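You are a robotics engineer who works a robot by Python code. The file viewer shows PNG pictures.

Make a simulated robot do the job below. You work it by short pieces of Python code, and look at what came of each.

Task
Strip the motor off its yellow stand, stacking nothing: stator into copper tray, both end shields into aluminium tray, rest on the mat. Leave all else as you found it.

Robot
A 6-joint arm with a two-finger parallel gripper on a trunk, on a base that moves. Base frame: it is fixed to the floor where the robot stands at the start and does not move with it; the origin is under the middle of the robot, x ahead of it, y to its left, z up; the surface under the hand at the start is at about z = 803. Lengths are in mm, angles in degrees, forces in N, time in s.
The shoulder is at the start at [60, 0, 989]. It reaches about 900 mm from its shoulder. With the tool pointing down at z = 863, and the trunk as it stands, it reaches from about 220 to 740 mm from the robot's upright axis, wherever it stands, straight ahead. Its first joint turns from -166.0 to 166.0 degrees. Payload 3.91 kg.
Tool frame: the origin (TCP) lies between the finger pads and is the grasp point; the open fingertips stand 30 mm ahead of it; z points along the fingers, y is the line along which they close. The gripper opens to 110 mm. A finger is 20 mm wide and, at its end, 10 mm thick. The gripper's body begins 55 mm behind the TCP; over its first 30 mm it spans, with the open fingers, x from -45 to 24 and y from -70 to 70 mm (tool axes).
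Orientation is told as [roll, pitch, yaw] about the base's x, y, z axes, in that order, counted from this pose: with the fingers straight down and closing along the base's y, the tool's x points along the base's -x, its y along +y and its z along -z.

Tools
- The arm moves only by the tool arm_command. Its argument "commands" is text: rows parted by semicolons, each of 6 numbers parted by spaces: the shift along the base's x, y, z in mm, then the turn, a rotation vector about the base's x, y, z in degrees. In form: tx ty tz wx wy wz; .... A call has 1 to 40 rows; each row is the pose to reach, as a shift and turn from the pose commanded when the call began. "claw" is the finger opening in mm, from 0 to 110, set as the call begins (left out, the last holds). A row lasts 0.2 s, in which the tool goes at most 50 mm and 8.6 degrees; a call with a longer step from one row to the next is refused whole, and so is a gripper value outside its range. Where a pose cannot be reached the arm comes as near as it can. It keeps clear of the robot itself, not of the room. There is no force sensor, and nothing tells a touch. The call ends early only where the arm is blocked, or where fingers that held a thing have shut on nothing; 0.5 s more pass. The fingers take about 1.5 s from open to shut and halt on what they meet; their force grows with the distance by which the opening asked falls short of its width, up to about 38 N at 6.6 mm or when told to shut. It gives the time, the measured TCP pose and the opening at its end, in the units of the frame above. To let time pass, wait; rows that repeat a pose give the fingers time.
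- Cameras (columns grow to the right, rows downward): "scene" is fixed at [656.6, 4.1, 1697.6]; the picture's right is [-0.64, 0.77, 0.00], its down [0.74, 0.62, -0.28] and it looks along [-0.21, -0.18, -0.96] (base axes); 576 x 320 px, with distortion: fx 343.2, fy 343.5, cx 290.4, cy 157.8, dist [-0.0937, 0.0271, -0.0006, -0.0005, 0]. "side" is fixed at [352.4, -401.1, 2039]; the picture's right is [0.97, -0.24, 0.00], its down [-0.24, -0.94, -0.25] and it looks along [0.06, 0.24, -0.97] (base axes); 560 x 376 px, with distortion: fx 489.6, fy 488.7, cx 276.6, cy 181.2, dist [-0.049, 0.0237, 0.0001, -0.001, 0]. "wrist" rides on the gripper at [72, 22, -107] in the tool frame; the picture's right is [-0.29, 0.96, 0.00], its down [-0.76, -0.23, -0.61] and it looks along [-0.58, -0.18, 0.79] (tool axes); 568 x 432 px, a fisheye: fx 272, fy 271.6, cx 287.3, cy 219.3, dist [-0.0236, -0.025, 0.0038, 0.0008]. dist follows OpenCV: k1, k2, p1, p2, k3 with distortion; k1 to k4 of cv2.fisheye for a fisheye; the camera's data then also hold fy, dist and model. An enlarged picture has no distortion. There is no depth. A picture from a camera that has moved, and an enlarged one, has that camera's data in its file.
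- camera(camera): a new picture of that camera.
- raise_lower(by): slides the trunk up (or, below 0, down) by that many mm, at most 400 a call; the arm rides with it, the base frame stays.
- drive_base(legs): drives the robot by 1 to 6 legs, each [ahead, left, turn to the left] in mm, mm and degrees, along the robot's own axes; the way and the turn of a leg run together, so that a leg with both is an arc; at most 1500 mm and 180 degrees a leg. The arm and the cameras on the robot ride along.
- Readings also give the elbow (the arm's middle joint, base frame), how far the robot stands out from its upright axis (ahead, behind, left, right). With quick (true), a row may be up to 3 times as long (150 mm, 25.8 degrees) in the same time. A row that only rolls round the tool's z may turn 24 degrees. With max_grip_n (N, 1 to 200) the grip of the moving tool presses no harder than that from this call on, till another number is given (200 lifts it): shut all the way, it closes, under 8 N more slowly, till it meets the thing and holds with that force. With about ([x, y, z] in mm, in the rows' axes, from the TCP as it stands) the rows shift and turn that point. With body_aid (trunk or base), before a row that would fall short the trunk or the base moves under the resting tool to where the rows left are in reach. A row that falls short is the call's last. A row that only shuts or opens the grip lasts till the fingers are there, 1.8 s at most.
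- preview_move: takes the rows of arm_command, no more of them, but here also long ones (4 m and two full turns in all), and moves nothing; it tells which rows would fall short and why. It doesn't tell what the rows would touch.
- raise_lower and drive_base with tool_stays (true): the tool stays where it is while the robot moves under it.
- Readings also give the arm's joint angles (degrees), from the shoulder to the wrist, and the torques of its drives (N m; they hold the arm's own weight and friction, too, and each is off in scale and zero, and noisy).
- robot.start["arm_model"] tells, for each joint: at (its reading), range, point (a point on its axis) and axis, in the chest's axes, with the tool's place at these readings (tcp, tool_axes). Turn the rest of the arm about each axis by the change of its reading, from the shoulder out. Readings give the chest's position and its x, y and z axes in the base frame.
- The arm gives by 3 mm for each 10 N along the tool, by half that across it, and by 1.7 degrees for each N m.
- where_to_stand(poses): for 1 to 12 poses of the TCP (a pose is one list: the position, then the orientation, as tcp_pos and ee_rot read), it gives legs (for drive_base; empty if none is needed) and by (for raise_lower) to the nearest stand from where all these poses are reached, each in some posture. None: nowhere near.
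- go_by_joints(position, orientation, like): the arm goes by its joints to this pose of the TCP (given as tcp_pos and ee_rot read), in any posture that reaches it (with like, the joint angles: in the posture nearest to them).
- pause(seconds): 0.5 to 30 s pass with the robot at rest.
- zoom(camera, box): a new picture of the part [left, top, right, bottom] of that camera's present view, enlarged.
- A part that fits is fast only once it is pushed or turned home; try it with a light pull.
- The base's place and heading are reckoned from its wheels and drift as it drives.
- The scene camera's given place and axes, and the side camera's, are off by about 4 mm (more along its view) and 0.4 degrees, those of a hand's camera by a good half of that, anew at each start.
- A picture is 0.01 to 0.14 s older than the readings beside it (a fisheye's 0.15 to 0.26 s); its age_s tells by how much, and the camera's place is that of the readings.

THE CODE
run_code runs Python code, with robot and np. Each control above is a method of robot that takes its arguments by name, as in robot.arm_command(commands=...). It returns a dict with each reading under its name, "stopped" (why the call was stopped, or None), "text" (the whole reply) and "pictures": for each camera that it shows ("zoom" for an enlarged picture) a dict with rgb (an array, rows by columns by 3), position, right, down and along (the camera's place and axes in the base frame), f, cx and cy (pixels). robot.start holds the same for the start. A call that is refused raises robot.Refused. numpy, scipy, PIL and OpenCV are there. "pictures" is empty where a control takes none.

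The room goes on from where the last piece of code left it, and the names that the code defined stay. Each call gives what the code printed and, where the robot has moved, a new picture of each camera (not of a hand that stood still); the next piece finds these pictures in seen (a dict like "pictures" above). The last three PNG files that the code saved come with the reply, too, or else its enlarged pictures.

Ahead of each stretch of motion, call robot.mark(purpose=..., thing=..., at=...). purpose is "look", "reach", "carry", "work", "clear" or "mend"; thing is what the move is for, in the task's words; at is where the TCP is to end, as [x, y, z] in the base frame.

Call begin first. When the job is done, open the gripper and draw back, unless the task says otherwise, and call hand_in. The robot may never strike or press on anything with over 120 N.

Request:
begin()

```text
The code runs in /workdir/runs/start0.
time: 0.0
tcp_pos: [422.9, -205.9, 1068.7]
ee_rot: [-0.1, 0.1, 0.0]
grip_width: 109.9
joint angles: [29.7, 18.5, 0.0, 78.2, 0.0, 83.4, -29.8]
joint torques: [0.43, -13.58, 0.04, -6.37, 0.17, 0.12, -0.1]
elbow: [135.7, -41.7, 1341.5]
trunk travel left (down, up): [-429.0, 161.0]
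robot x, y, heading: [-2.5, 0.9, 0.0]
stands out: [475.0, 296.0, 296.0, 296.0]
chest position: [1.3, 0.1, 989.2]
chest axes: [[1.0, 0.0, -0.0004], [0.0, 1.0, 0.0], [0.0004, 0.0, 1.0]]
at 0 s; pictures: scene, wrist, side
```

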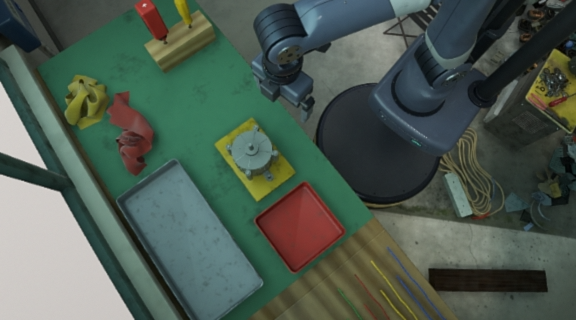

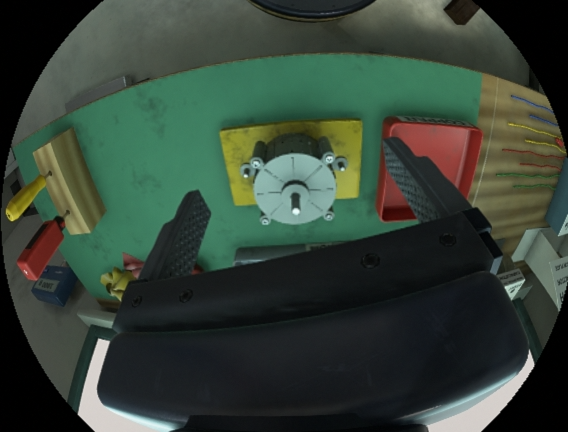

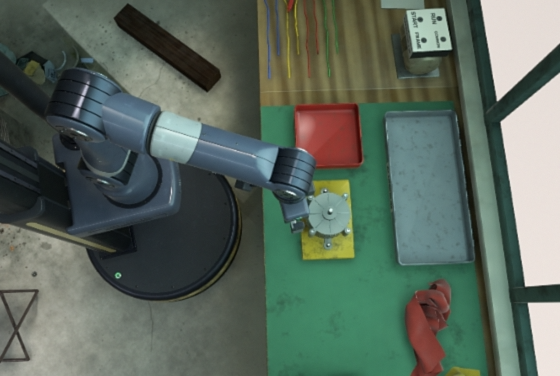

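```python
print(robot.start.keys())
for k,v in robot.start.items():
    if k not in('pictures',): print(k, v)
for k,p in robot.start['pictures'].items():
    print(k,{a:b for a,b in p.items() if a!='rgb'})
z1=robot.zoom(camera='scene',box=[205,110,305,210])
z2=robot.zoom(camera='side',box=[285,170,375,265])
z3=robot.zoom(camera='wrist',box=[215,105,375,235])
```

```text
dict_keys(['stopped', 'text', 'time', 'tcp_pos', 'ee_rot', 'grip_width', 'joint angles', 'joint torques', 'elbow', 'trunk travel left (down, up)', 'robot x, y, heading', 'stands out', 'chest position', 'chest axes', 'pictures', 'arm_model'])
stopped None
text time: 0.0
tcp_pos: [422.9, -205.9, 1068.7]
ee_rot: [-0.1, 0.1, 0.0]
grip_width: 109.9
joint angles: [29.7, 18.5, 0.0, 78.2, 0.0, 83.4, -29.8]
joint torques: [0.43, -13.58, 0.04, -6.37, 0.17, 0.12, -0.1]
elbow: [135.7, -41.7, 1341.5]
trunk travel left (down, up): [-429.0, 161.0]
robot x, y, heading: [-2.5, 0.9, 0.0]
stands out: [475.0, 296.0, 296.0, 296.0]
chest position: [1.3, 0.1, 989.2]
chest axes: [[1.0, 0.0, -0.0004], [0.0, 1.0, 0.0], [0.0004, 0.0, 1.0]]
time 0.0
tcp_pos [422.9, -205.9, 1068.7]
ee_rot [-0.1, 0.1, 0.0]
grip_width 109.9
joint angles [29.7, 18.5, 0.0, 78.2, 0.0, 83.4, -29.8]
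joint torques [0.43, -13.58, 0.04, -6.37, 0.17, 0.12, -0.1]
elbow [135.7, -41.7, 1341.5]
trunk travel left (down, up) [-429.0, 161.0]
robot x, y, heading [-2.5, 0.9, 0.0]
stands out [475.0, 296.0, 296.0, 296.0]
chest position [1.3, 0.1, 989.2]
chest axes [[1.0, 0.0, -0.0004], [0.0, 1.0, 0.0], [0.0004, 0.0, 1.0]]
arm_model {'at': [29.73, 18.46, 0.0, 78.17, -0.05, 83.4, -29.77], 'range': [[-164.0, 164.0], [-84.0, 118.0], [0.0, 0.0], [2.0, 152.0], [-164.0, 164.0], [-115.0, 115.0], [-172.0, 172.0]], 'point': [[59.6, 0.0, -165.4], [59.6, 0.0, 0.2], [89.5, -17.2, 103.8], [134.8, -43.1, 355.0], [224.5, -94.3, 312.8], [421.6, -206.9, 286.5], [421.6, -206.9, 216.5]], 'axis': [[0.0004, 0.0, -1.0], [0.496, 0.8683, 0.0002], [0.0, 0.0, 0.0], [0.496, 0.8683, 0.0002], [0.8626, -0.4926, -0.1151], [0.4959, 0.8684, -0.0006], [-0.0004, -0.0005, -1.0]], 'slides': [False, False, False, False, False, False, False], 'tcp': [421.5, -207.0, 81.5], 'tool_axes': [[-1.0, -0.0007, 0.0004], [-0.0007, 1.0, -0.0005], [-0.0004, -0.0005, -1.0]]}
scene {'position': array([ 656.6,    4.1, 1697.6]), 'right': array([-0.6429,  0.766 ,  0.    ]), 'down': array([ 0.7356,  0.6174, -0.2789]), 'along': array([-0.2137, -0.1793, -0.9603]), 'f': 343.2, 'cx': 290.4, 'cy': 157.8, 'fy': 343.5, 'dist': array([-0.0937,  0.0271, -0.0006, -0.0005,  0.    ]), 'model': 'radial', 'age_s': 0.123}
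wrist {'position': array([ 350.9, -185.3, 1176.8]), 'right': array([ 0.2878,  0.9577, -0.0013]), 'down': array([ 0.7617, -0.2281,  0.6064]), 'along': array([ 0.5805, -0.1754, -0.7952]), 'f': 272.0, 'cx': 287.3, 'cy': 219.3, 'fy': 271.6, 'dist': array([-0.0236, -0.025 ,  0.0038,  0.0008]), 'model': 'fisheye', 'age_s': 0.217}
side {'position': array([ 352.4, -401.1, 2039. ]), 'right': array([ 0.97  , -0.2431,  0.    ]), 'down': array([-0.2355, -0.9397, -0.2481]), 'along': array([ 0.0603,  0.2406, -0.9687]), 'f': 489.6, 'cx': 276.6, 'cy': 181.2, 'fy': 488.7, 'dist': array([-0.049 ,  0.0237,  0.0001, -0.001 ,  0.    ]), 'model': 'radial', 'age_s': 0.11}
at 0 s; pictures: 002_zoom.png, 003_zoom.png, 004_zoom.png
```

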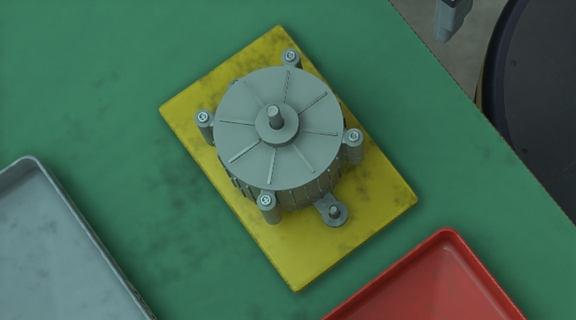

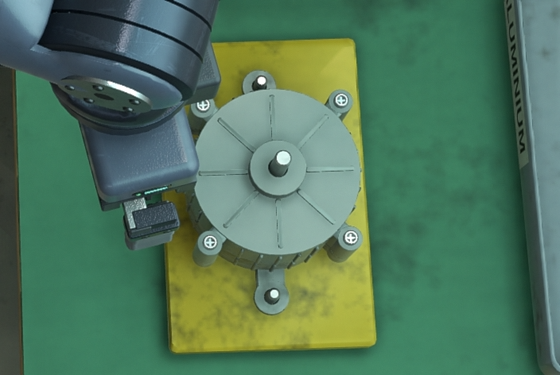

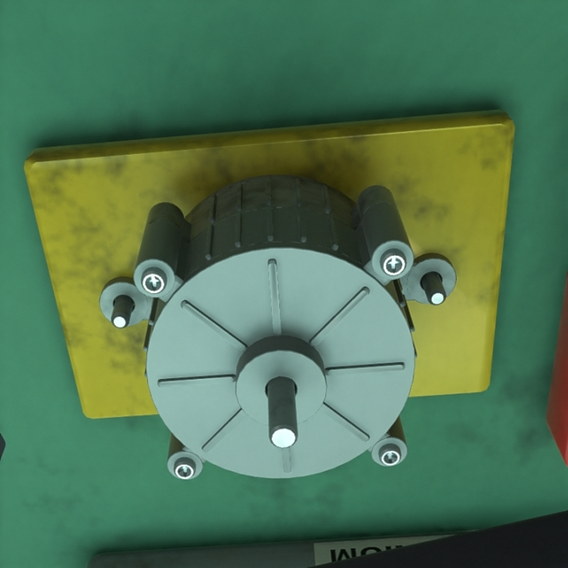

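```python
z4=robot.zoom(camera='scene',box=[120,0,230,80])
z5=robot.zoom(camera='wrist',box=[0,120,130,290])
z6=robot.zoom(camera='scene',box=[222,122,282,182])
```

```text
at 0 s; pictures: 005_zoom.png, 006_zoom.png, 007_zoom.png
```

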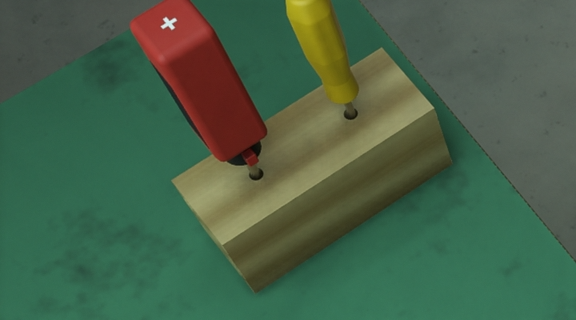

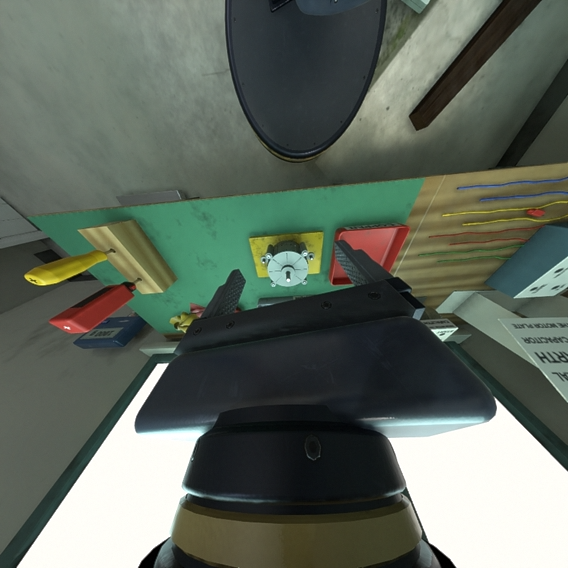

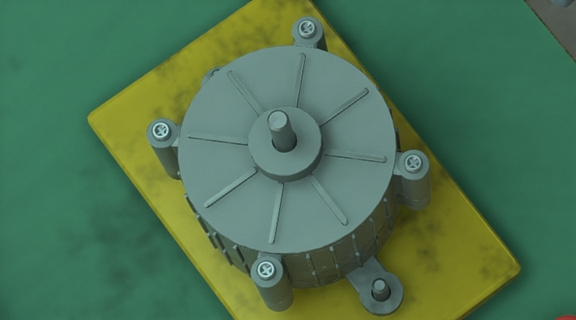

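```python
z7=robot.zoom(camera='side',box=[280,90,480,280])
z8=robot.zoom(camera='wrist',box=[370,100,500,230])
z9=robot.zoom(camera='scene',box=[240,170,360,280])
```

```text
at 0 s; pictures: 008_zoom.png, 009_zoom.png, 010_zoom.png
```

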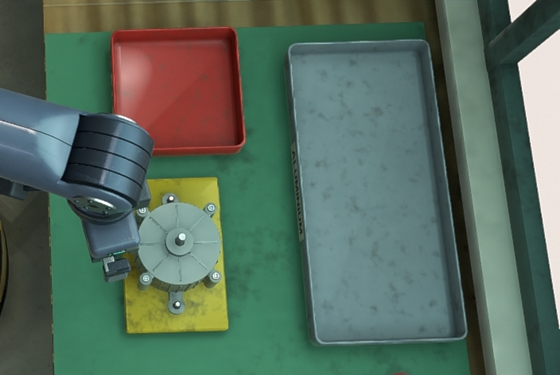

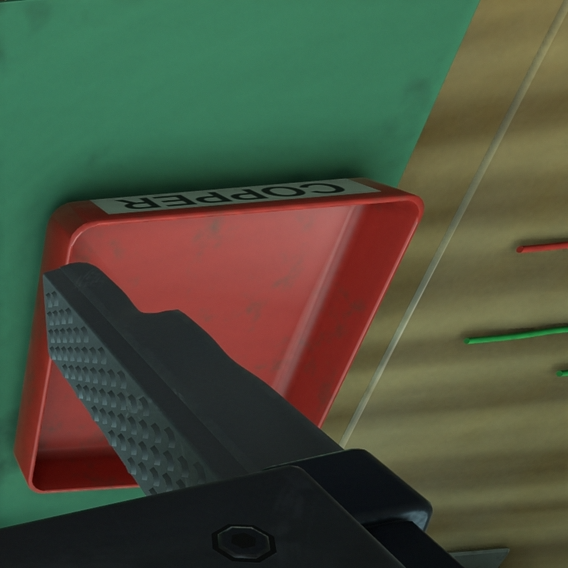

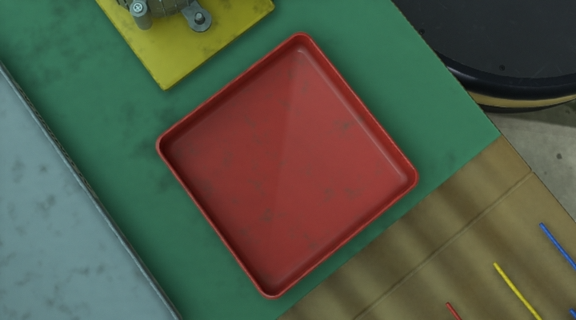

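```python
z10=robot.zoom(camera='scene',box=[125,0,185,50])
z11=robot.zoom(camera='wrist',box=[15,205,85,285])
z12=robot.zoom(camera='wrist',box=[2,160,72,230])
for z in (z10,z11,z12):
    print({a:b for a,b in z['pictures']['zoom'].items() if a!='rgb'}, z['pictures']['zoom']['rgb'].shape)
print(z10['text'])
```

```text
{'position': array([ 656.6,    4.1, 1697.6]), 'right': array([-0.6429,  0.766 ,  0.    ]), 'down': array([ 0.7356,  0.6174, -0.2789]), 'along': array([-0.2137, -0.1793, -0.9603]), 'f': 2027.9, 'cx': 1112.0, 'cy': 967.2, 'age_s': 0.123} (320, 576, 3)
{'position': array([ 350.9, -185.3, 1176.8]), 'right': array([ 0.2878,  0.9577, -0.0013]), 'down': array([ 0.7617, -0.2281,  0.6064]), 'along': array([ 0.5805, -0.1754, -0.7952]), 'f': 621.9, 'cx': 1159.4, 'cy': 172.6, 'age_s': 0.217} (568, 568, 3)
{'position': array([ 350.9, -185.3, 1176.8]), 'right': array([ 0.2878,  0.9577, -0.0013]), 'down': array([ 0.7617, -0.2281,  0.6064]), 'along': array([ 0.5805, -0.1754, -0.7952]), 'f': 255.7, 'cx': 548.3, 'cy': 548.3, 'age_s': 0.217} (568, 568, 3)
5.91 times; it has an f, cx and cy of its own
at 0 s; pictures: 011_zoom.png, 012_zoom.png, 013_zoom.png
```

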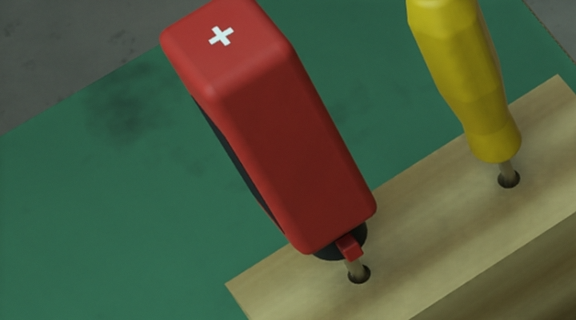

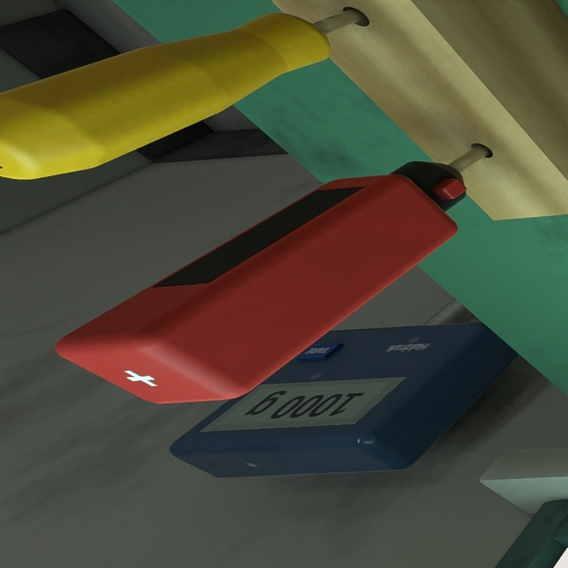

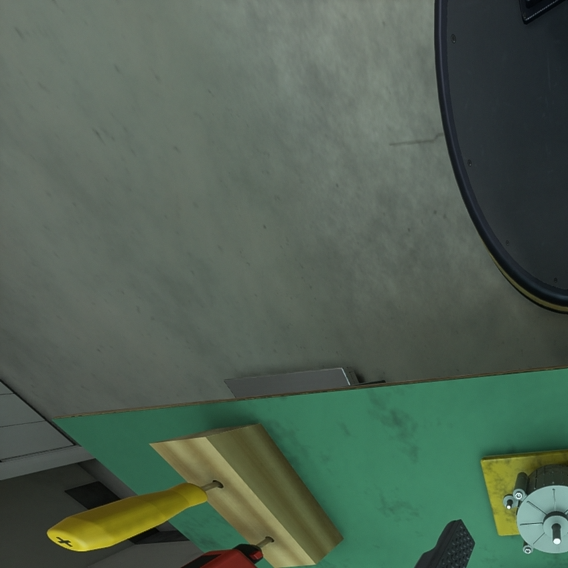

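```python
import cv2, pickle
from PIL import Image, ImageDraw
from scipy.spatial.transform import Rotation as Rot
from scipy.optimize import least_squares
np.set_printoptions(precision=2,suppress=True,linewidth=160)
def P(z): return z['pictures']['zoom'] if 'pictures' in z else z
def Rm(p): 
    R=np.array([p['right'],p['down'],p['along']],float)
    u,s,vt=np.linalg.svd(R); return u@vt
def Km(p): return np.array([[p['f'],0,p['cx']],[0,p.get('fy',p['f']),p['cy']],[0,0,1.]])
def ray(p,uv):
    p=P(p); uv=np.array(uv,float).reshape(1,1,2)
    m=p.get('model')
    if m=='fisheye': n=cv2.fisheye.undistortPoints(uv,Km(p),np.array(p['dist'],float))[0,0]
    elif m=='radial': n=cv2.undistortPoints(uv,Km(p),np.array(p['dist'],float))[0,0]
    else: n=np.array([(uv[0,0,0]-p['cx'])/p['f'],(uv[0,0,1]-p['cy'])/p.get('fy',p['f'])])
    d=Rm(p).T@np.array([n[0],n[1],1.]); return np.array(p['position'],float),d/np.linalg.norm(d)
def proj(p,X):
    p=P(p); X=np.array(X,float).reshape(-1,3); c=(X-p['position'])@Rm(p).T
    m=p.get('model')
    if m=='fisheye': uv=cv2.fisheye.projectPoints(c.reshape(-1,1,3),np.zeros(3),np.zeros(3),Km(p),np.array(p['dist'],float))[0][:,0]
    elif m=='radial': uv=cv2.projectPoints(c,np.zeros(3),np.zeros(3),Km(p),np.array(p['dist'],float))[0][:,0]
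    else: uv=np.stack([p['f']*c[:,0]/c[:,2]+p['cx'],p.get('fy',p['f'])*c[:,1]/c[:,2]+p['cy']],1)
    return uv
def onz(p,uv,z):
    o,d=ray(p,uv); return o+d*(z-o[2])/d[2]
def tri(*obs):
    A=np.zeros((3,3));b=np.zeros(3);rs=[]
    for p,uv in obs:
        o,d=ray(p,uv);M=np.eye(3)-np.outer(d,d);A+=M;b+=M@o;rs.append((o,M))
    X=np.linalg.solve(A,b); return X,np.array([np.linalg.norm(M@(X-o)) for o,M in rs])
print('shaft top',tri((z6,(277,121)),(z2,(283,157)),(z3,(283,437))))
print('screw -x-y',tri((z6,(307,28)),(z2,(209,242)),(z3,(153,282))))
print('screw -x+y',tri((z6,(413,162)),(z2,(203,105)),(z3,(394,263))))
print('screw +x+y',tri((z6,(266,269)),(z2,(341,99)),(z3,(390,457))))
print('screw +x-y',tri((z6,(161,131)),(z2,(351,237)),(z3,(184,470))))
print('pin +y',tri((z6,(380,286)),(z2,(262,80)),(z3,(437,297))))
print('pin -y',tri((z2,(274,294)),(z3,(120,321))))
print('stand corners')
print(tri((z1,(160,107)),(z2,(376,345)),(z3,(85,416))))
print(tri((z1,(294,291)),(z2,(354,40)),(z3,(490,388))))
print(tri((z1,(280,25)),(z2,(170,351)),(z3,(26,160))))
print('red hole',tri((z10,(358,273)),(z11,(482,151))))
print('yellow hole',tri((z10,(508,179)),(z11,(355,17))))
print('red top',tri((z10,(221,37)),(z11,(140,378))))
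```

```text
shaft top (array([ 523.16, -226.93,  936.12]), array([4.28, 4.15, 3.45]))
screw -x-y (array([ 472.66, -259.11,  897.71]), array([4.02, 3.63, 3.61]))
screw -x+y (array([ 490.48, -177.58,  897.44]), array([4.73, 3.99, 4.2 ]))
screw +x+y (array([ 572.3 , -195.06,  897.9 ]), array([4.8 , 4.67, 3.9 ]))
screw +x-y (array([ 554.93, -276.93,  897.08]), array([3.98, 4.23, 3.55]))
pin +y (array([ 537.08, -161.14,  844.29]), array([5.03, 4.93, 4.57]))
pin -y (array([ 509.21, -291.81,  839.34]), array([3.09, 3.09]))
stand corners
(array([ 563.12, -337.38,  822.23]), array([4.09, 5.02, 4.31]))
(array([ 605.64, -144.74,  821.3 ]), array([6.44, 4.89, 5.65]))
(array([ 439.45, -309.57,  822.25]), array([4.46, 3.18, 3.97]))
red hole (array([ 440.8 , -640.72,  871.  ]), array([0.79, 0.79]))
yellow hole (array([ 356.94, -625.11,  870.09]), array([0.43, 0.43]))
red top (array([ 440.67, -637.67, 1029.31]), array([0.29, 0.29]))
at 0 s; pictures: none, as the robot has not moved
```

```python
z13=robot.zoom(camera='wrist',box=[295,125,355,185])
z14=robot.zoom(camera='wrist',box=[235,128,295,188])
z15=robot.zoom(camera='side',box=[303,195,359,255])
def save(z,name,gamma=1.0,scale=1,crop=None):
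    a=P(z)['rgb'] if isinstance(z,dict) else z
    a=(255*(a/255.)**gamma).astype(np.uint8)
    im=Image.fromarray(a)
    if crop: im=im.crop(crop)
    if scale!=1: im=im.resize((int(im.width*scale),int(im.height*scale)),Image.BICUBIC)
    im.save(name)
save(z13,'a.png',0.55,1.6);save(z14,'b.png',0.55,1.6);save(z15,'c.png',0.6,1.8)
```

```text
at 0 s; pictures: a.png, b.png, c.png
```

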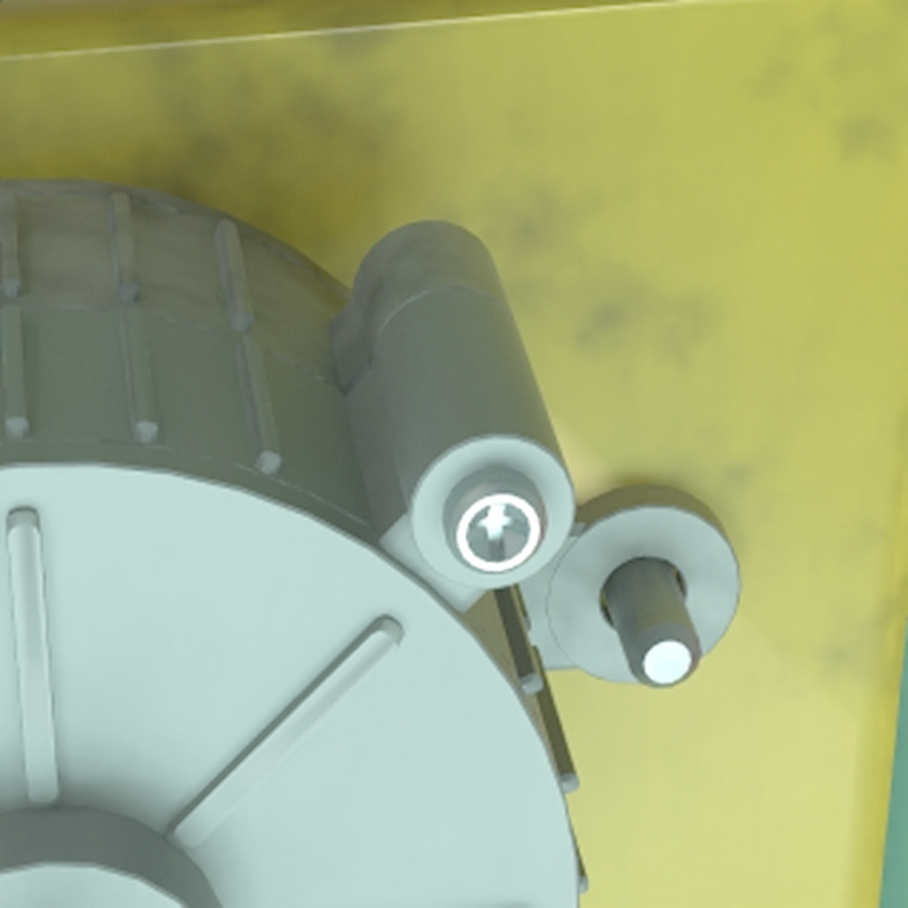

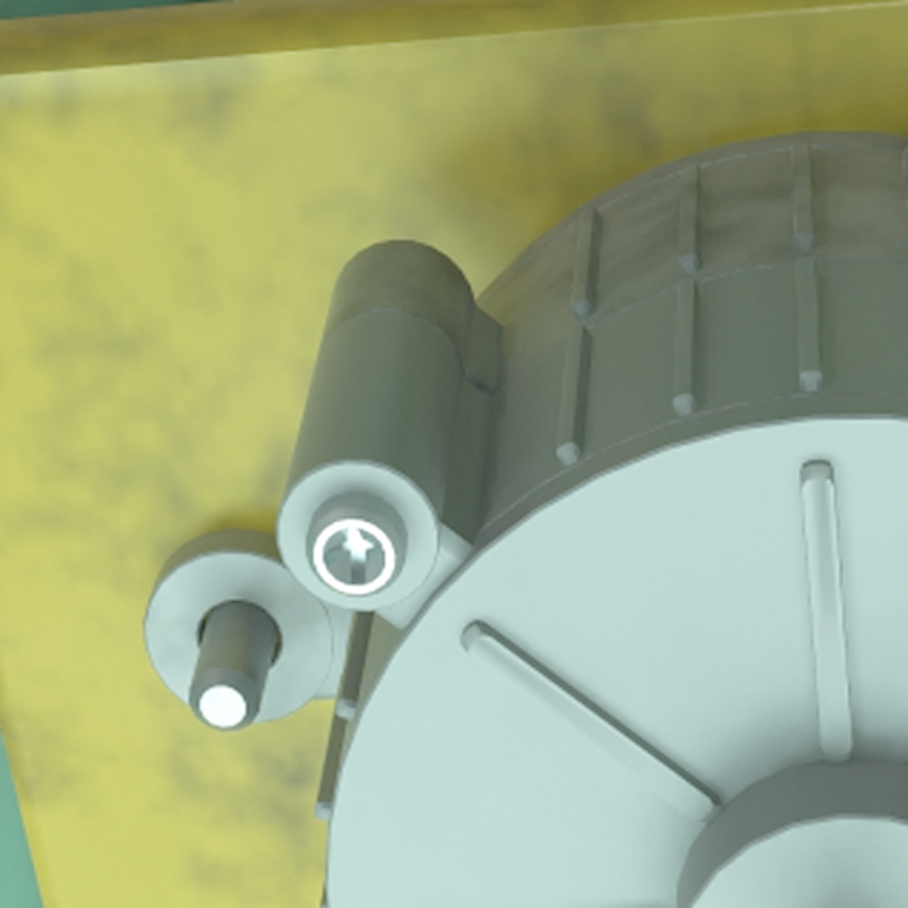

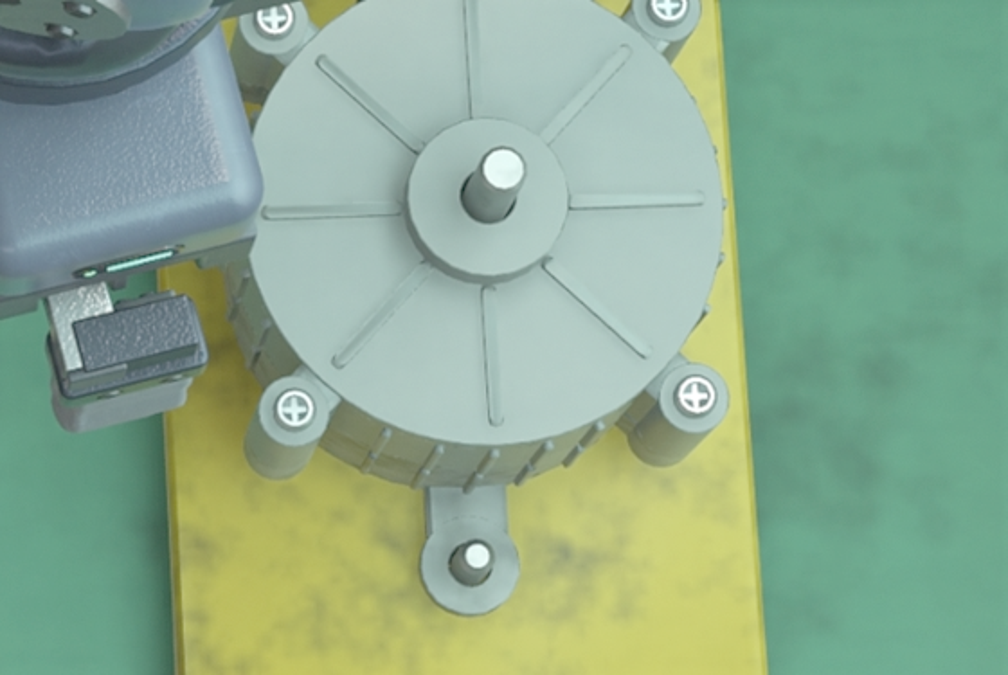

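```python
S0=robot.start['pictures']
sc,sd,wr=S0['scene'],S0['side'],S0['wrist']
print('red tray rim')
for a,b in [((303,33),(113,155)),((156,146),(245,148)),((272,298),(236,28)),((418,180),(112,31))]:
    print(tri((z9,a),(z7,b)))
print('grey tray rim')
for a,b in [((175,158),(314,342)),((116,200),(467,338)),((263,283),(288,44))]:
    print(tri((sc,a),(z7,b)))
print(onz(z7,(428,40),835))
print('mat edge', onz(sd,(261,107),805),onz(sd,(268,370),805),onz(sd,(455,101),805),onz(sd,(486,370),805), onz(sc,(38,66),805), onz(sc,(196,0),805),onz(sc,(372,217),805))
print('rags',onz(sd,(440,281),820),onz(sd,(407,320),810))
yaw=-12.3
poses=[[441,-639,1000,0,0,yaw],[441,-639,1100,0,0,yaw],[572,-195,1100,0,0,yaw],[572,-195,1180,0,0,yaw],[523,-227,850,0,0,yaw],[565,-20,850,0,0,yaw],[800,-120,870,0,0,yaw],[760,-310,870,0,0,yaw],[430,-430,840,0,0,yaw]]
print(robot.where_to_stand(poses=poses)['text'])
print(robot.where_to_stand(poses=poses[:4])['text'])
print(robot.where_to_stand(poses=poses[4:])['text'])
```

```text
red tray rim
(array([485.57, -83.84, 836.7 ]), array([3.95, 3.95]))
(array([ 648.27, -118.13,  853.92]), array([0.09, 0.09]))
(array([677.85,  35.17, 878.4 ]), array([0.48, 0.48]))
(array([525.08,  72.48, 864.51]), array([5.41, 5.41]))
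grey tray rim
(array([ 659.54, -377.41,  860.76]), array([1.8, 1.8]))
(array([ 837.83, -416.65,  862.43]), array([1.98, 1.98]))
(array([738.78,  -4.44, 879.82]), array([2.9, 2.9]))
[936.27 -28.02 835.  ]
mat edge [438.8  117.42 805.  ] [ 296.45 -540.8   805.  ] [958.66   6.96 805.  ] [ 803.17 -671.32  805.  ] [ 734.68 -952.62  805.  ] [ 248.69 -734.56  805.  ] [444.29 102.98 805.  ]
rags [ 756.71 -442.38  820.  ] [ 651.89 -511.64  810.  ]
legs: None
by: None
legs: [[0.0, -300.0, 0.0]]
by: 100.0
legs: None
by: None
at 0 s; pictures: scene, wrist, side
```

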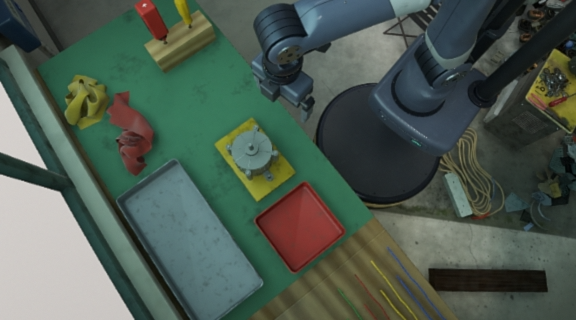

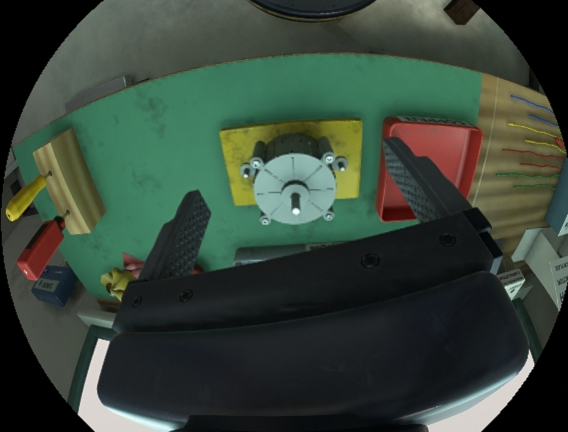

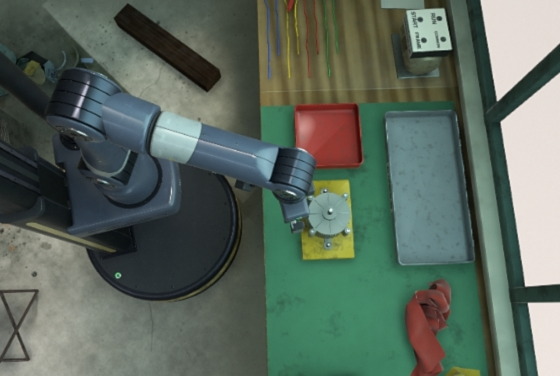

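```python
TH=np.radians(-12.3); U=np.array([np.cos(TH),np.sin(TH),0]); V=np.array([-np.sin(TH),np.cos(TH),0]); Z=np.array([0,0,1.])
def uv(p): return np.array([p@U,p@V,p[2]])
def xy(u,v,z=0): return u*U+v*V+z*Z
for q in [(225,380),(345,368),(385,382),(560,370)]:
    print(q,[uv(onz(z12,q,h)) for h in (0,200,700)])
AM=robot.start['arm_model']
def fk(q):
    T=np.eye(4)
    for i in range(7):
        a=np.array(AM['axis'][i]); 
        if not a.any(): continue
        R=Rot.from_rotvec(a/np.linalg.norm(a)*np.radians(q[i]-AM['at'][i])).as_matrix(); p=np.array(AM['point'][i])
        M=np.eye(4);M[:3,:3]=R;M[:3,3]=p-R@p;T=T@M
    M=np.eye(4);M[:3,:3]=np.array(AM['tool_axes']).T;M[:3,3]=AM['tcp']
    return T@M
R0=np.diag([-1.,1,-1])
def Rt(rpy): return Rot.from_euler('xyz',rpy,degrees=True).as_matrix()@R0
def ik(p,rpy,chest):
    idx=[0,1,3,4,5,6]
    def f(x):
        q=np.zeros(7);q[idx]=x;T=fk(q)
        return np.r_[T[:3,3]+chest-p,300*Rot.from_matrix(T[:3,:3]@Rt(rpy).T).as_rotvec()]
    rg=np.array(AM['range'])[idx]
    r=least_squares(f,np.array(AM['at'])[idx],bounds=(rg[:,0],rg[:,1]))
    return r.x,np.linalg.norm(r.fun)
ch=xy(100,-115,1089);print(ch)
for p in [[441,-639,1000],[441,-639,1140],[572,-195,1180],[473,-259,1080],[523,-227,850],[575,-20,850],xy(800,60,860),xy(800,-120,860),[430,-430,835],xy(450,-250,835)]:
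    print(np.array(p),ik(np.array(p,float),[0,0,-12.3],ch))
zz=robot.zoom(camera='wrist',box=[140,0,440,120])
print('driver top',[uv(onz(z10,q,1027)) for q in [(158,35),(210,103),(296,43)]])
print('block',[uv(onz(z4,q,871)) for q in [(172,180),(221,243),(434,108),(383,47)]])
print(tri((z10,(305,256)),(z11,(458,230))),tri((z10,(377,210)),(z11,(402,175))),tri((z10,(349,247)),(z11,(451,190))))
```

```text
(225, 380) [array([  367.65, -1357.86,     0.  ]), array([  370.15, -1145.16,   200.  ]), array([ 376.38, -613.39,  700.  ])]
(345, 368) [array([ 367.04, -874.69,    0.  ]), array([ 369.63, -744.1 ,  200.  ]), array([ 376.13, -417.62,  700.  ])]
(385, 382) [array([ 421.53, -744.91,    0.  ]), array([ 414.87, -636.37,  200.  ]), array([ 398.21, -365.04,  700.  ])]
(560, 370) [array([435.65, -67.55,   0.  ]), array([426.59, -74.14, 200.  ]), array([403.93, -90.6 , 700.  ])]
[  73.21 -133.66 1089.  ]
[ 441 -639 1000] (array([ 58.6 ,  54.13,  51.95,  -0.02,  73.94, -46.3 ]), np.float64(2.2099646261208526e-12))
[ 441 -639 1140] (array([ 58.6 ,  48.92,  37.01,  -0.02,  94.09, -46.31]), np.float64(1.4766685184850216e-13))
[ 572 -195 1180] (array([ 7.94, 22.31, 71.54, -0.01, 86.18,  4.35]), np.float64(2.7328746119628467e-11))
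[ 473 -259 1080] (array([20.21, 15.36, 98.48, -0.01, 66.18, -7.91]), np.float64(1.2172853312271623e-11))
[ 523 -227  850] (array([ 13.44,  47.78, 100.36,  -0.01,  31.89,  -1.14]), np.float64(3.853506443269452e-13))
[575 -20 850] (array([-14.42,  52.29,  88.93,   0.01,  38.8 ,  26.7 ]), np.float64(1.7141153634486833e-13))
[ 794.42 -111.8   860.  ] (array([-1.9 , 78.17, 29.1 , -0.  , 72.75, 14.19]), np.float64(2.4359195097769254e-13))
[ 756.07 -287.67  860.  ] (array([13.87, 74.02, 37.94, -0.01, 68.07, -1.58]), np.float64(2.706798300540838e-13))
[ 430 -430  835] (array([ 44.9 ,  51.36,  96.35,  -0.03,  32.31, -32.58]), np.float64(2.958200785780963e-13))
[ 386.41 -340.13  835.  ] (array([ 39.14,  45.56, 114.19,  -0.05,  20.28, -26.8 ]), np.float64(1.1163304387045879e-13))
driver top [array([ 585.68, -547.31, 1027.  ]), array([ 585.81, -506.82, 1027.  ]), array([ 544.27, -510.49, 1027.  ])]
block [array([ 618.96, -566.01,  871.  ]), array([ 617.99, -497.97,  871.  ]), array([ 429.49, -499.18,  871.  ]), array([ 429.64, -569.03,  871.  ])]
(array([ 463.01, -624.86,  923.  ]), array([0.27, 0.27])) (array([ 425.68, -618.25,  922.01]), array([0.43, 0.43])) (array([ 444.39, -622.59,  910.65]), array([0.85, 0.85]))
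at 0 s; pictures: 021_zoom.png
```

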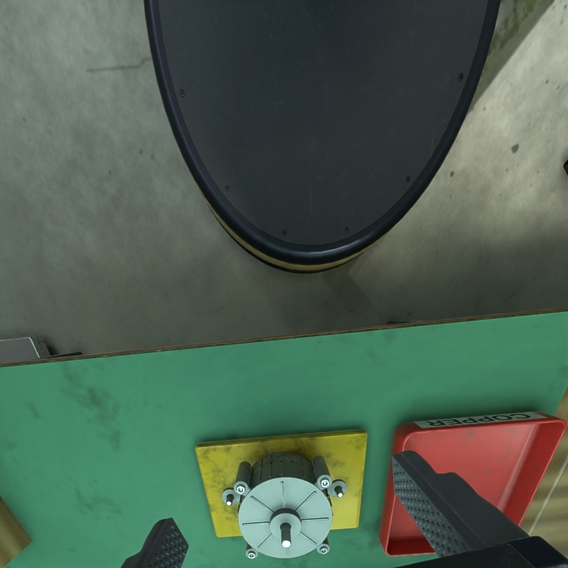

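```python
SIZE={'scene':(576,320),'side':(560,376),'wrist':(568,432)}
def zoom_at(cam,X,mag=6,base=None):
    base=base or robot.camera(camera=cam)['pictures'][cam]
    c=proj(base,X)[0];W,H=SIZE[cam]
    w=W/mag/2; h=(H/mag/2) if cam!='wrist' else w
    cx=min(max(c[0],w),W-w);cy=min(max(c[1],h),H-h)
    return P(robot.zoom(camera=cam,box=[int(round(cx-w)),int(round(cy-h)),int(round(cx+w)),int(round(cy+h))]))
def rect(p,X,half=15,res=0.1):
    # top view: columns = +x, rows = -y
    n=int(2*half/res)+1;g=np.linspace(-half,half,n)
    xx,yy=np.meshgrid(g,-g);pts=np.stack([xx+X[0],yy+X[1],np.full_like(xx,X[2])],-1).reshape(-1,3)
    m=proj(p,pts).reshape(n,n,2).astype(np.float32)
    return cv2.remap(P(p)['rgb'],m[...,0],m[...,1],cv2.INTER_CUBIC)
def ringfind(p,X,r=3.6,half=15,res=0.1,disc=False):
    im=rect(p,X,half,res);g=im.astype(np.float32).mean(2)
    k=int((r+1.6)/res);yy,xx=np.mgrid[-k:k+1,-k:k+1]*res;d=np.hypot(xx,yy)
    if disc: a=(d<r)&(d>r-1.2);b=(d>r)&(d<r+1.0)
    else: a=abs(d-r)<0.35;b=((d>r+0.5)&(d<r+1.1))|((d<r-0.5)&(d>r-1.0))
    K=(a/a.sum()-b/b.sum()).astype(np.float32)
    R=cv2.filter2D(g,-1,K);R[:k]=R[-k:]=-1e9;R[:,:k]=R[:,-k:]=-1e9
    i,j=np.unravel_index(R.argmax(),R.shape)
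    Y=np.array([X[0]-half+j*res,X[1]+half-i*res,X[2]])
    im=im.copy();cv2.circle(im,(int(j),int(i)),int(r/res),(255,0,0),1);cv2.drawMarker(im,(int(j),int(i)),(255,0,0),0,8)
    return Y,proj(p,Y)[0],R[i,j],im
F={'s0':[472.7,-259.1,897.5],'s1':[490.5,-177.6,897.5],'s2':[572.3,-195.1,897.5],'s3':[554.9,-276.9,897.5],'shaft':[523.2,-226.9,936],'pinP':[537,-161,844],'pinM':[509,-292,844]}
RAD={'shaft':3.9,'pinP':2.6,'pinM':2.6}
OBS=[];rows=[]
for cam in('scene','side','wrist'):
    row=[]
    for k,X in F.items():
        p=zoom_at(cam,X,6 if cam!='wrist' else 9,S0[cam])
        Y,q,s,im=ringfind(p,X,RAD.get(k,3.6),disc=k in RAD);row.append(im);print(cam,k,Y,round(s,1))
        OBS.append(dict(cam=cam,view=0,k=k,p={a:b for a,b in p.items() if a!='rgb'},q=q))
    rows.append(np.hstack(row))
save(np.vstack(rows),'a.png',0.8,0.9)
```

```text
scene s0 [ 474.1 -263.4  897.5] 22.2
scene s1 [ 492.1 -182.1  897.5] 21.9
scene s2 [ 572.8 -200.1  897.5] 30.9
scene s3 [ 555.  -281.5  897.5] 34.6
scene shaft [ 523.1 -231.5  936. ] 45.0
scene pinP [ 537.7 -166.9  844. ] 45.6
scene pinM [ 508.9 -298.5  844. ] 12.5
side s0 [ 475.3 -256.1  897.5] 53.7
side s1 [ 493.2 -173.4  897.5] 52.1
side s2 [ 575.3 -191.6  897.5] 55.7
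side s3 [ 557.5 -273.8  897.5] 53.8
side shaft [ 525.4 -223.7  936. ] 118.7
side pinP [ 539.8 -157.2  844. ] 156.8
side pinM [ 511.2 -290.1  844. ] 137.6
wrist s0 [ 469.2 -258.1  897.5] 37.2
wrist s1 [ 486.5 -176.5  897.5] 37.5
wrist s2 [ 568.7 -194.2  897.5] 47.2
wrist s3 [ 551.5 -275.6  897.5] 45.2
wrist shaft [ 519.6 -226.   936. ] 124.8
wrist pinP [ 532.9 -160.1  844. ] 141.1
wrist pinM [ 504.8 -292.4  844. ] 143.4
at 0 s; pictures: a.png
```

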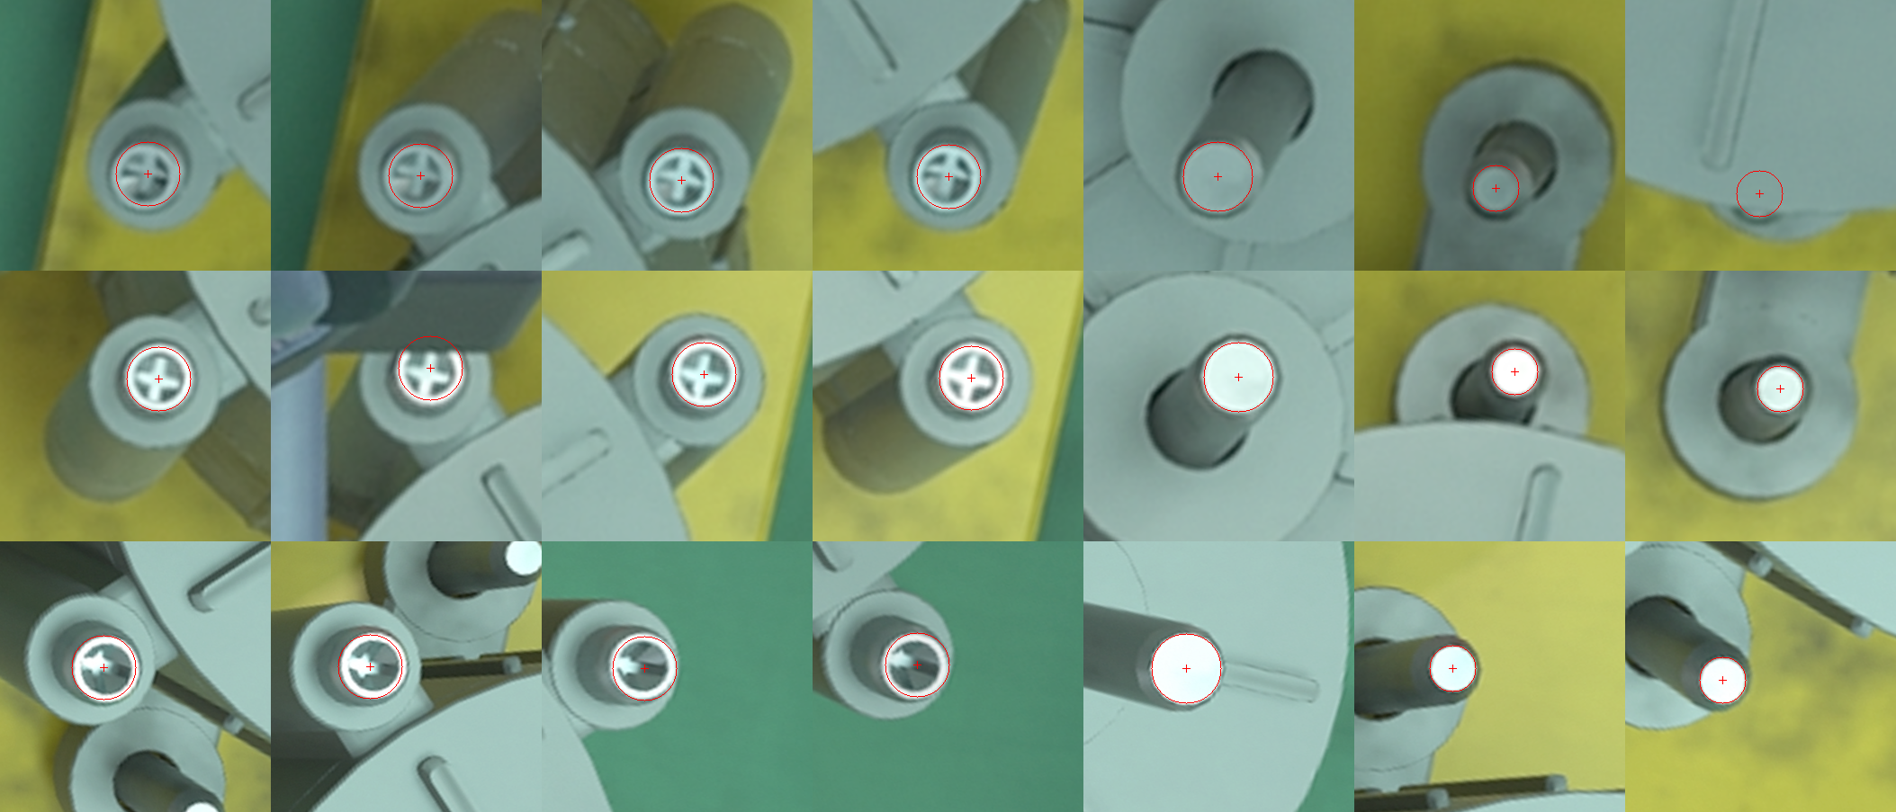

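```python
RAD={'shaft':3.95,'pinP':2.55,'pinM':2.55}
OBS=[];VIEWS={}
def strip(p): return {a:b for a,b in p.items() if a!='rgb'}
def observe(cam,view,keys,half=15,show='a.png'):
    base=robot.camera(camera=cam)['pictures'][cam];row=[]
    for k in keys:
        X=F[k];p=zoom_at(cam,X,6 if cam!='wrist' else 9,base)
        Y,q,s,im=ringfind(p,X,RAD.get(k,3.3),half=half,disc=k in RAD);row.append(im);print(cam,k,Y,round(s,1))
        OBS.append(dict(cam=cam,view=view,k=k,p=strip(p),q=q))
    if show: save(np.hstack(row),show,0.8,0.9)
observe('scene',0,['s0','s1','s2','s3','shaft'],show=None)
observe('side',0,['s0','s2','s3','shaft','pinP','pinM'],show=None)
observe('wrist',0,list(F),show=None)
b=xy(90,-110)
leg=[round(b[0]+2.5),round(b[1]-0.9),0];print(leg)
robot.mark(purpose='reach',thing='red screwdriver',at=[423+leg[0],-206+leg[1],1069])
r=robot.drive_base(legs=[leg]);print(r['text']);VIEWS[1]=r
observe('wrist',1,list(F),half=20)
```

```text
scene s0 [ 473.8 -263.7  897.5] 44.9
scene s1 [ 491.8 -182.3  897.5] 39.1
scene s2 [ 572.6 -200.3  897.5] 75.6
scene s3 [ 554.8 -281.7  897.5] 74.4
scene shaft [ 523.1 -231.5  936. ] 44.3
side s0 [ 475.3 -256.   897.5] 112.8
side s2 [ 575.4 -191.5  897.5] 108.6
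side s3 [ 557.6 -273.7  897.5] 112.8
side shaft [ 525.4 -223.7  936. ] 119.7
side pinP [ 539.8 -157.2  844. ] 157.7
side pinM [ 511.2 -290.1  844. ] 138.8
wrist s0 [ 469.5 -258.3  897.5] 118.7
wrist s1 [ 486.9 -176.4  897.5] 124.8
wrist s2 [ 568.5 -193.9  897.5] 116.6
wrist s3 [ 551.2 -275.7  897.5] 118.2
wrist shaft [ 519.6 -226.   936. ] 122.1
wrist pinP [ 532.9 -160.1  844. ] 139.1
wrist pinM [ 504.8 -292.4  844. ] 145.6
[67, -128, 0]
time: 1.6
tcp_pos: [489.6, -332.8, 1070.2]
ee_rot: [-0.1, 0.1, 0.0]
grip_width: 109.9
joint angles: [29.7, 18.5, 0.0, 78.1, -0.1, 83.4, -29.7]
joint torques: [0.63, -13.1, -0.07, -6.42, 0.17, 0.11, -0.11]
elbow: [202.8, -167.5, 1342.8]
trunk travel left (down, up): [-429.0, 161.0]
robot x, y, heading: [69.3, -126.5, -0.0]
stands out: [476.0, 296.0, 296.0, 296.0]
chest position: [67.8, -126.1, 988.6]
chest axes: [[1.0, -0.0005, -0.0005], [0.0005, 1.0, 0.0], [0.0005, 0.0, 1.0]]
wrist s0 [ 470.7 -260.7  897.5] 130.4
wrist s1 [ 488.2 -179.3  897.5] 85.9
wrist s2 [ 569.6 -197.1  897.5] 104.5
wrist s3 [ 552.1 -278.5  897.5] 118.5
wrist shaft [ 520.6 -228.5  936. ] 107.8
wrist pinP [ 547.3 -157.7  844. ] 12.6
wrist pinM [ 505.7 -295.   844. ] 138.2
at 2 s; pictures: scene, wrist, side
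```

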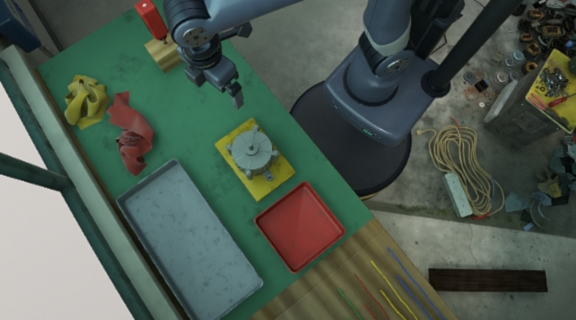

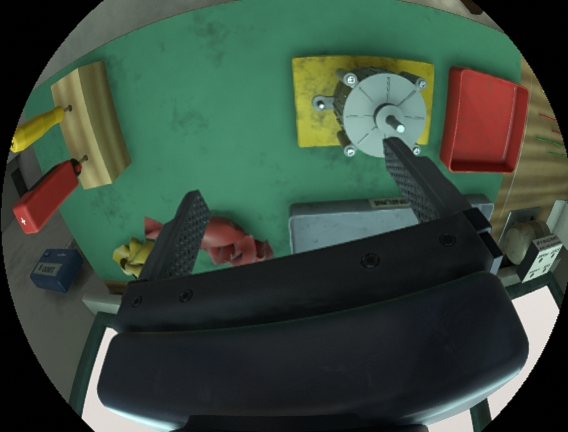

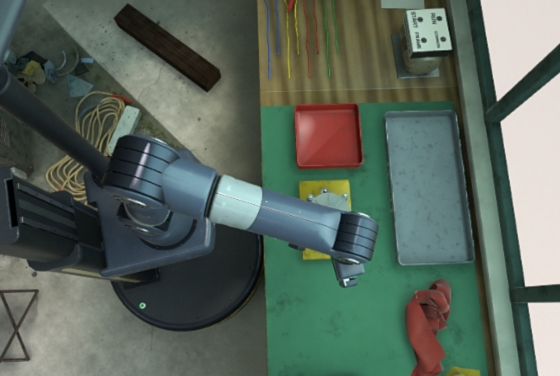

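```python
OBS=[o for o in OBS if not(o['view']==1 and o['k']=='pinP')]
print(strip(seen['wrist']))
w1a=zoom_at('wrist',[441,-638,1029],9); w1b=zoom_at('wrist',[441,-640,890],9)
robot.mark(purpose='reach',thing='red screwdriver',at=[490,-333,1170])
r=robot.raise_lower(by=100);print(r['text']);VIEWS[2]=r
observe('wrist',2,['s0','s1','s2','s3','shaft','pinM'],half=15)
w2a=zoom_at('wrist',[441,-638,1029],9); w2b=zoom_at('wrist',[441,-640,890],9)
print(strip(w2a))
save(np.hstack([w1a['rgb'],w1b['rgb']]),'b.png',0.7);save(np.hstack([w2a['rgb'],w2b['rgb']]),'c.png',0.7)
```

```text
{'position': array([ 418.8, -312. , 1177. ]), 'right': array([ 0.29,  0.96, -0.  ]), 'down': array([ 0.76, -0.23,  0.61]), 'along': array([ 0.58, -0.18, -0.8 ]), 'f': 272.0, 'cx': 287.3, 'cy': 219.3, 'fy': 271.6, 'dist': array([-0.02, -0.03,  0.  ,  0.  ]), 'model': 'fisheye', 'age_s': 0.213}
time: 3.4
tcp_pos: [489.3, -332.9, 1167.6]
ee_rot: [-0.1, 0.1, 0.0]
grip_width: 109.9
joint angles: [29.7, 18.5, 0.0, 78.2, -0.1, 83.4, -29.7]
joint torques: [0.44, -14.05, 0.07, -6.51, 0.19, 0.21, -0.11]
elbow: [201.9, -168.0, 1442.8]
trunk travel left (down, up): [-529.0, 61.0]
robot x, y, heading: [69.3, -126.5, -0.0]
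stands out: [476.0, 296.0, 296.0, 296.0]
chest position: [66.6, -126.7, 1088.8]
chest axes: [[1.0, -0.0005, -0.0004], [0.0005, 1.0, 0.0], [0.0004, 0.0, 1.0]]
wrist s0 [ 469.4 -258.5  897.5] 131.3
wrist s1 [ 487.  -176.8  897.5] 94.5
wrist s2 [ 568.7 -194.5  897.5] 114.4
wrist s3 [ 551.2 -276.2  897.5] 122.0
wrist shaft [ 519.5 -226.2  936. ] 118.0
wrist pinM [ 504.7 -292.8  844. ] 151.2
{'position': array([ 417.8, -311.1, 1275.8]), 'right': array([ 0.29,  0.96, -0.  ]), 'down': array([ 0.76, -0.23,  0.61]), 'along': array([ 0.58, -0.18, -0.8 ]), 'f': 807.3, 'cx': 1276.7, 'cy': 484.5, 'age_s': 0.223}
at 3 s; pictures: scene, wrist, side, a.png, b.png, c.png
```

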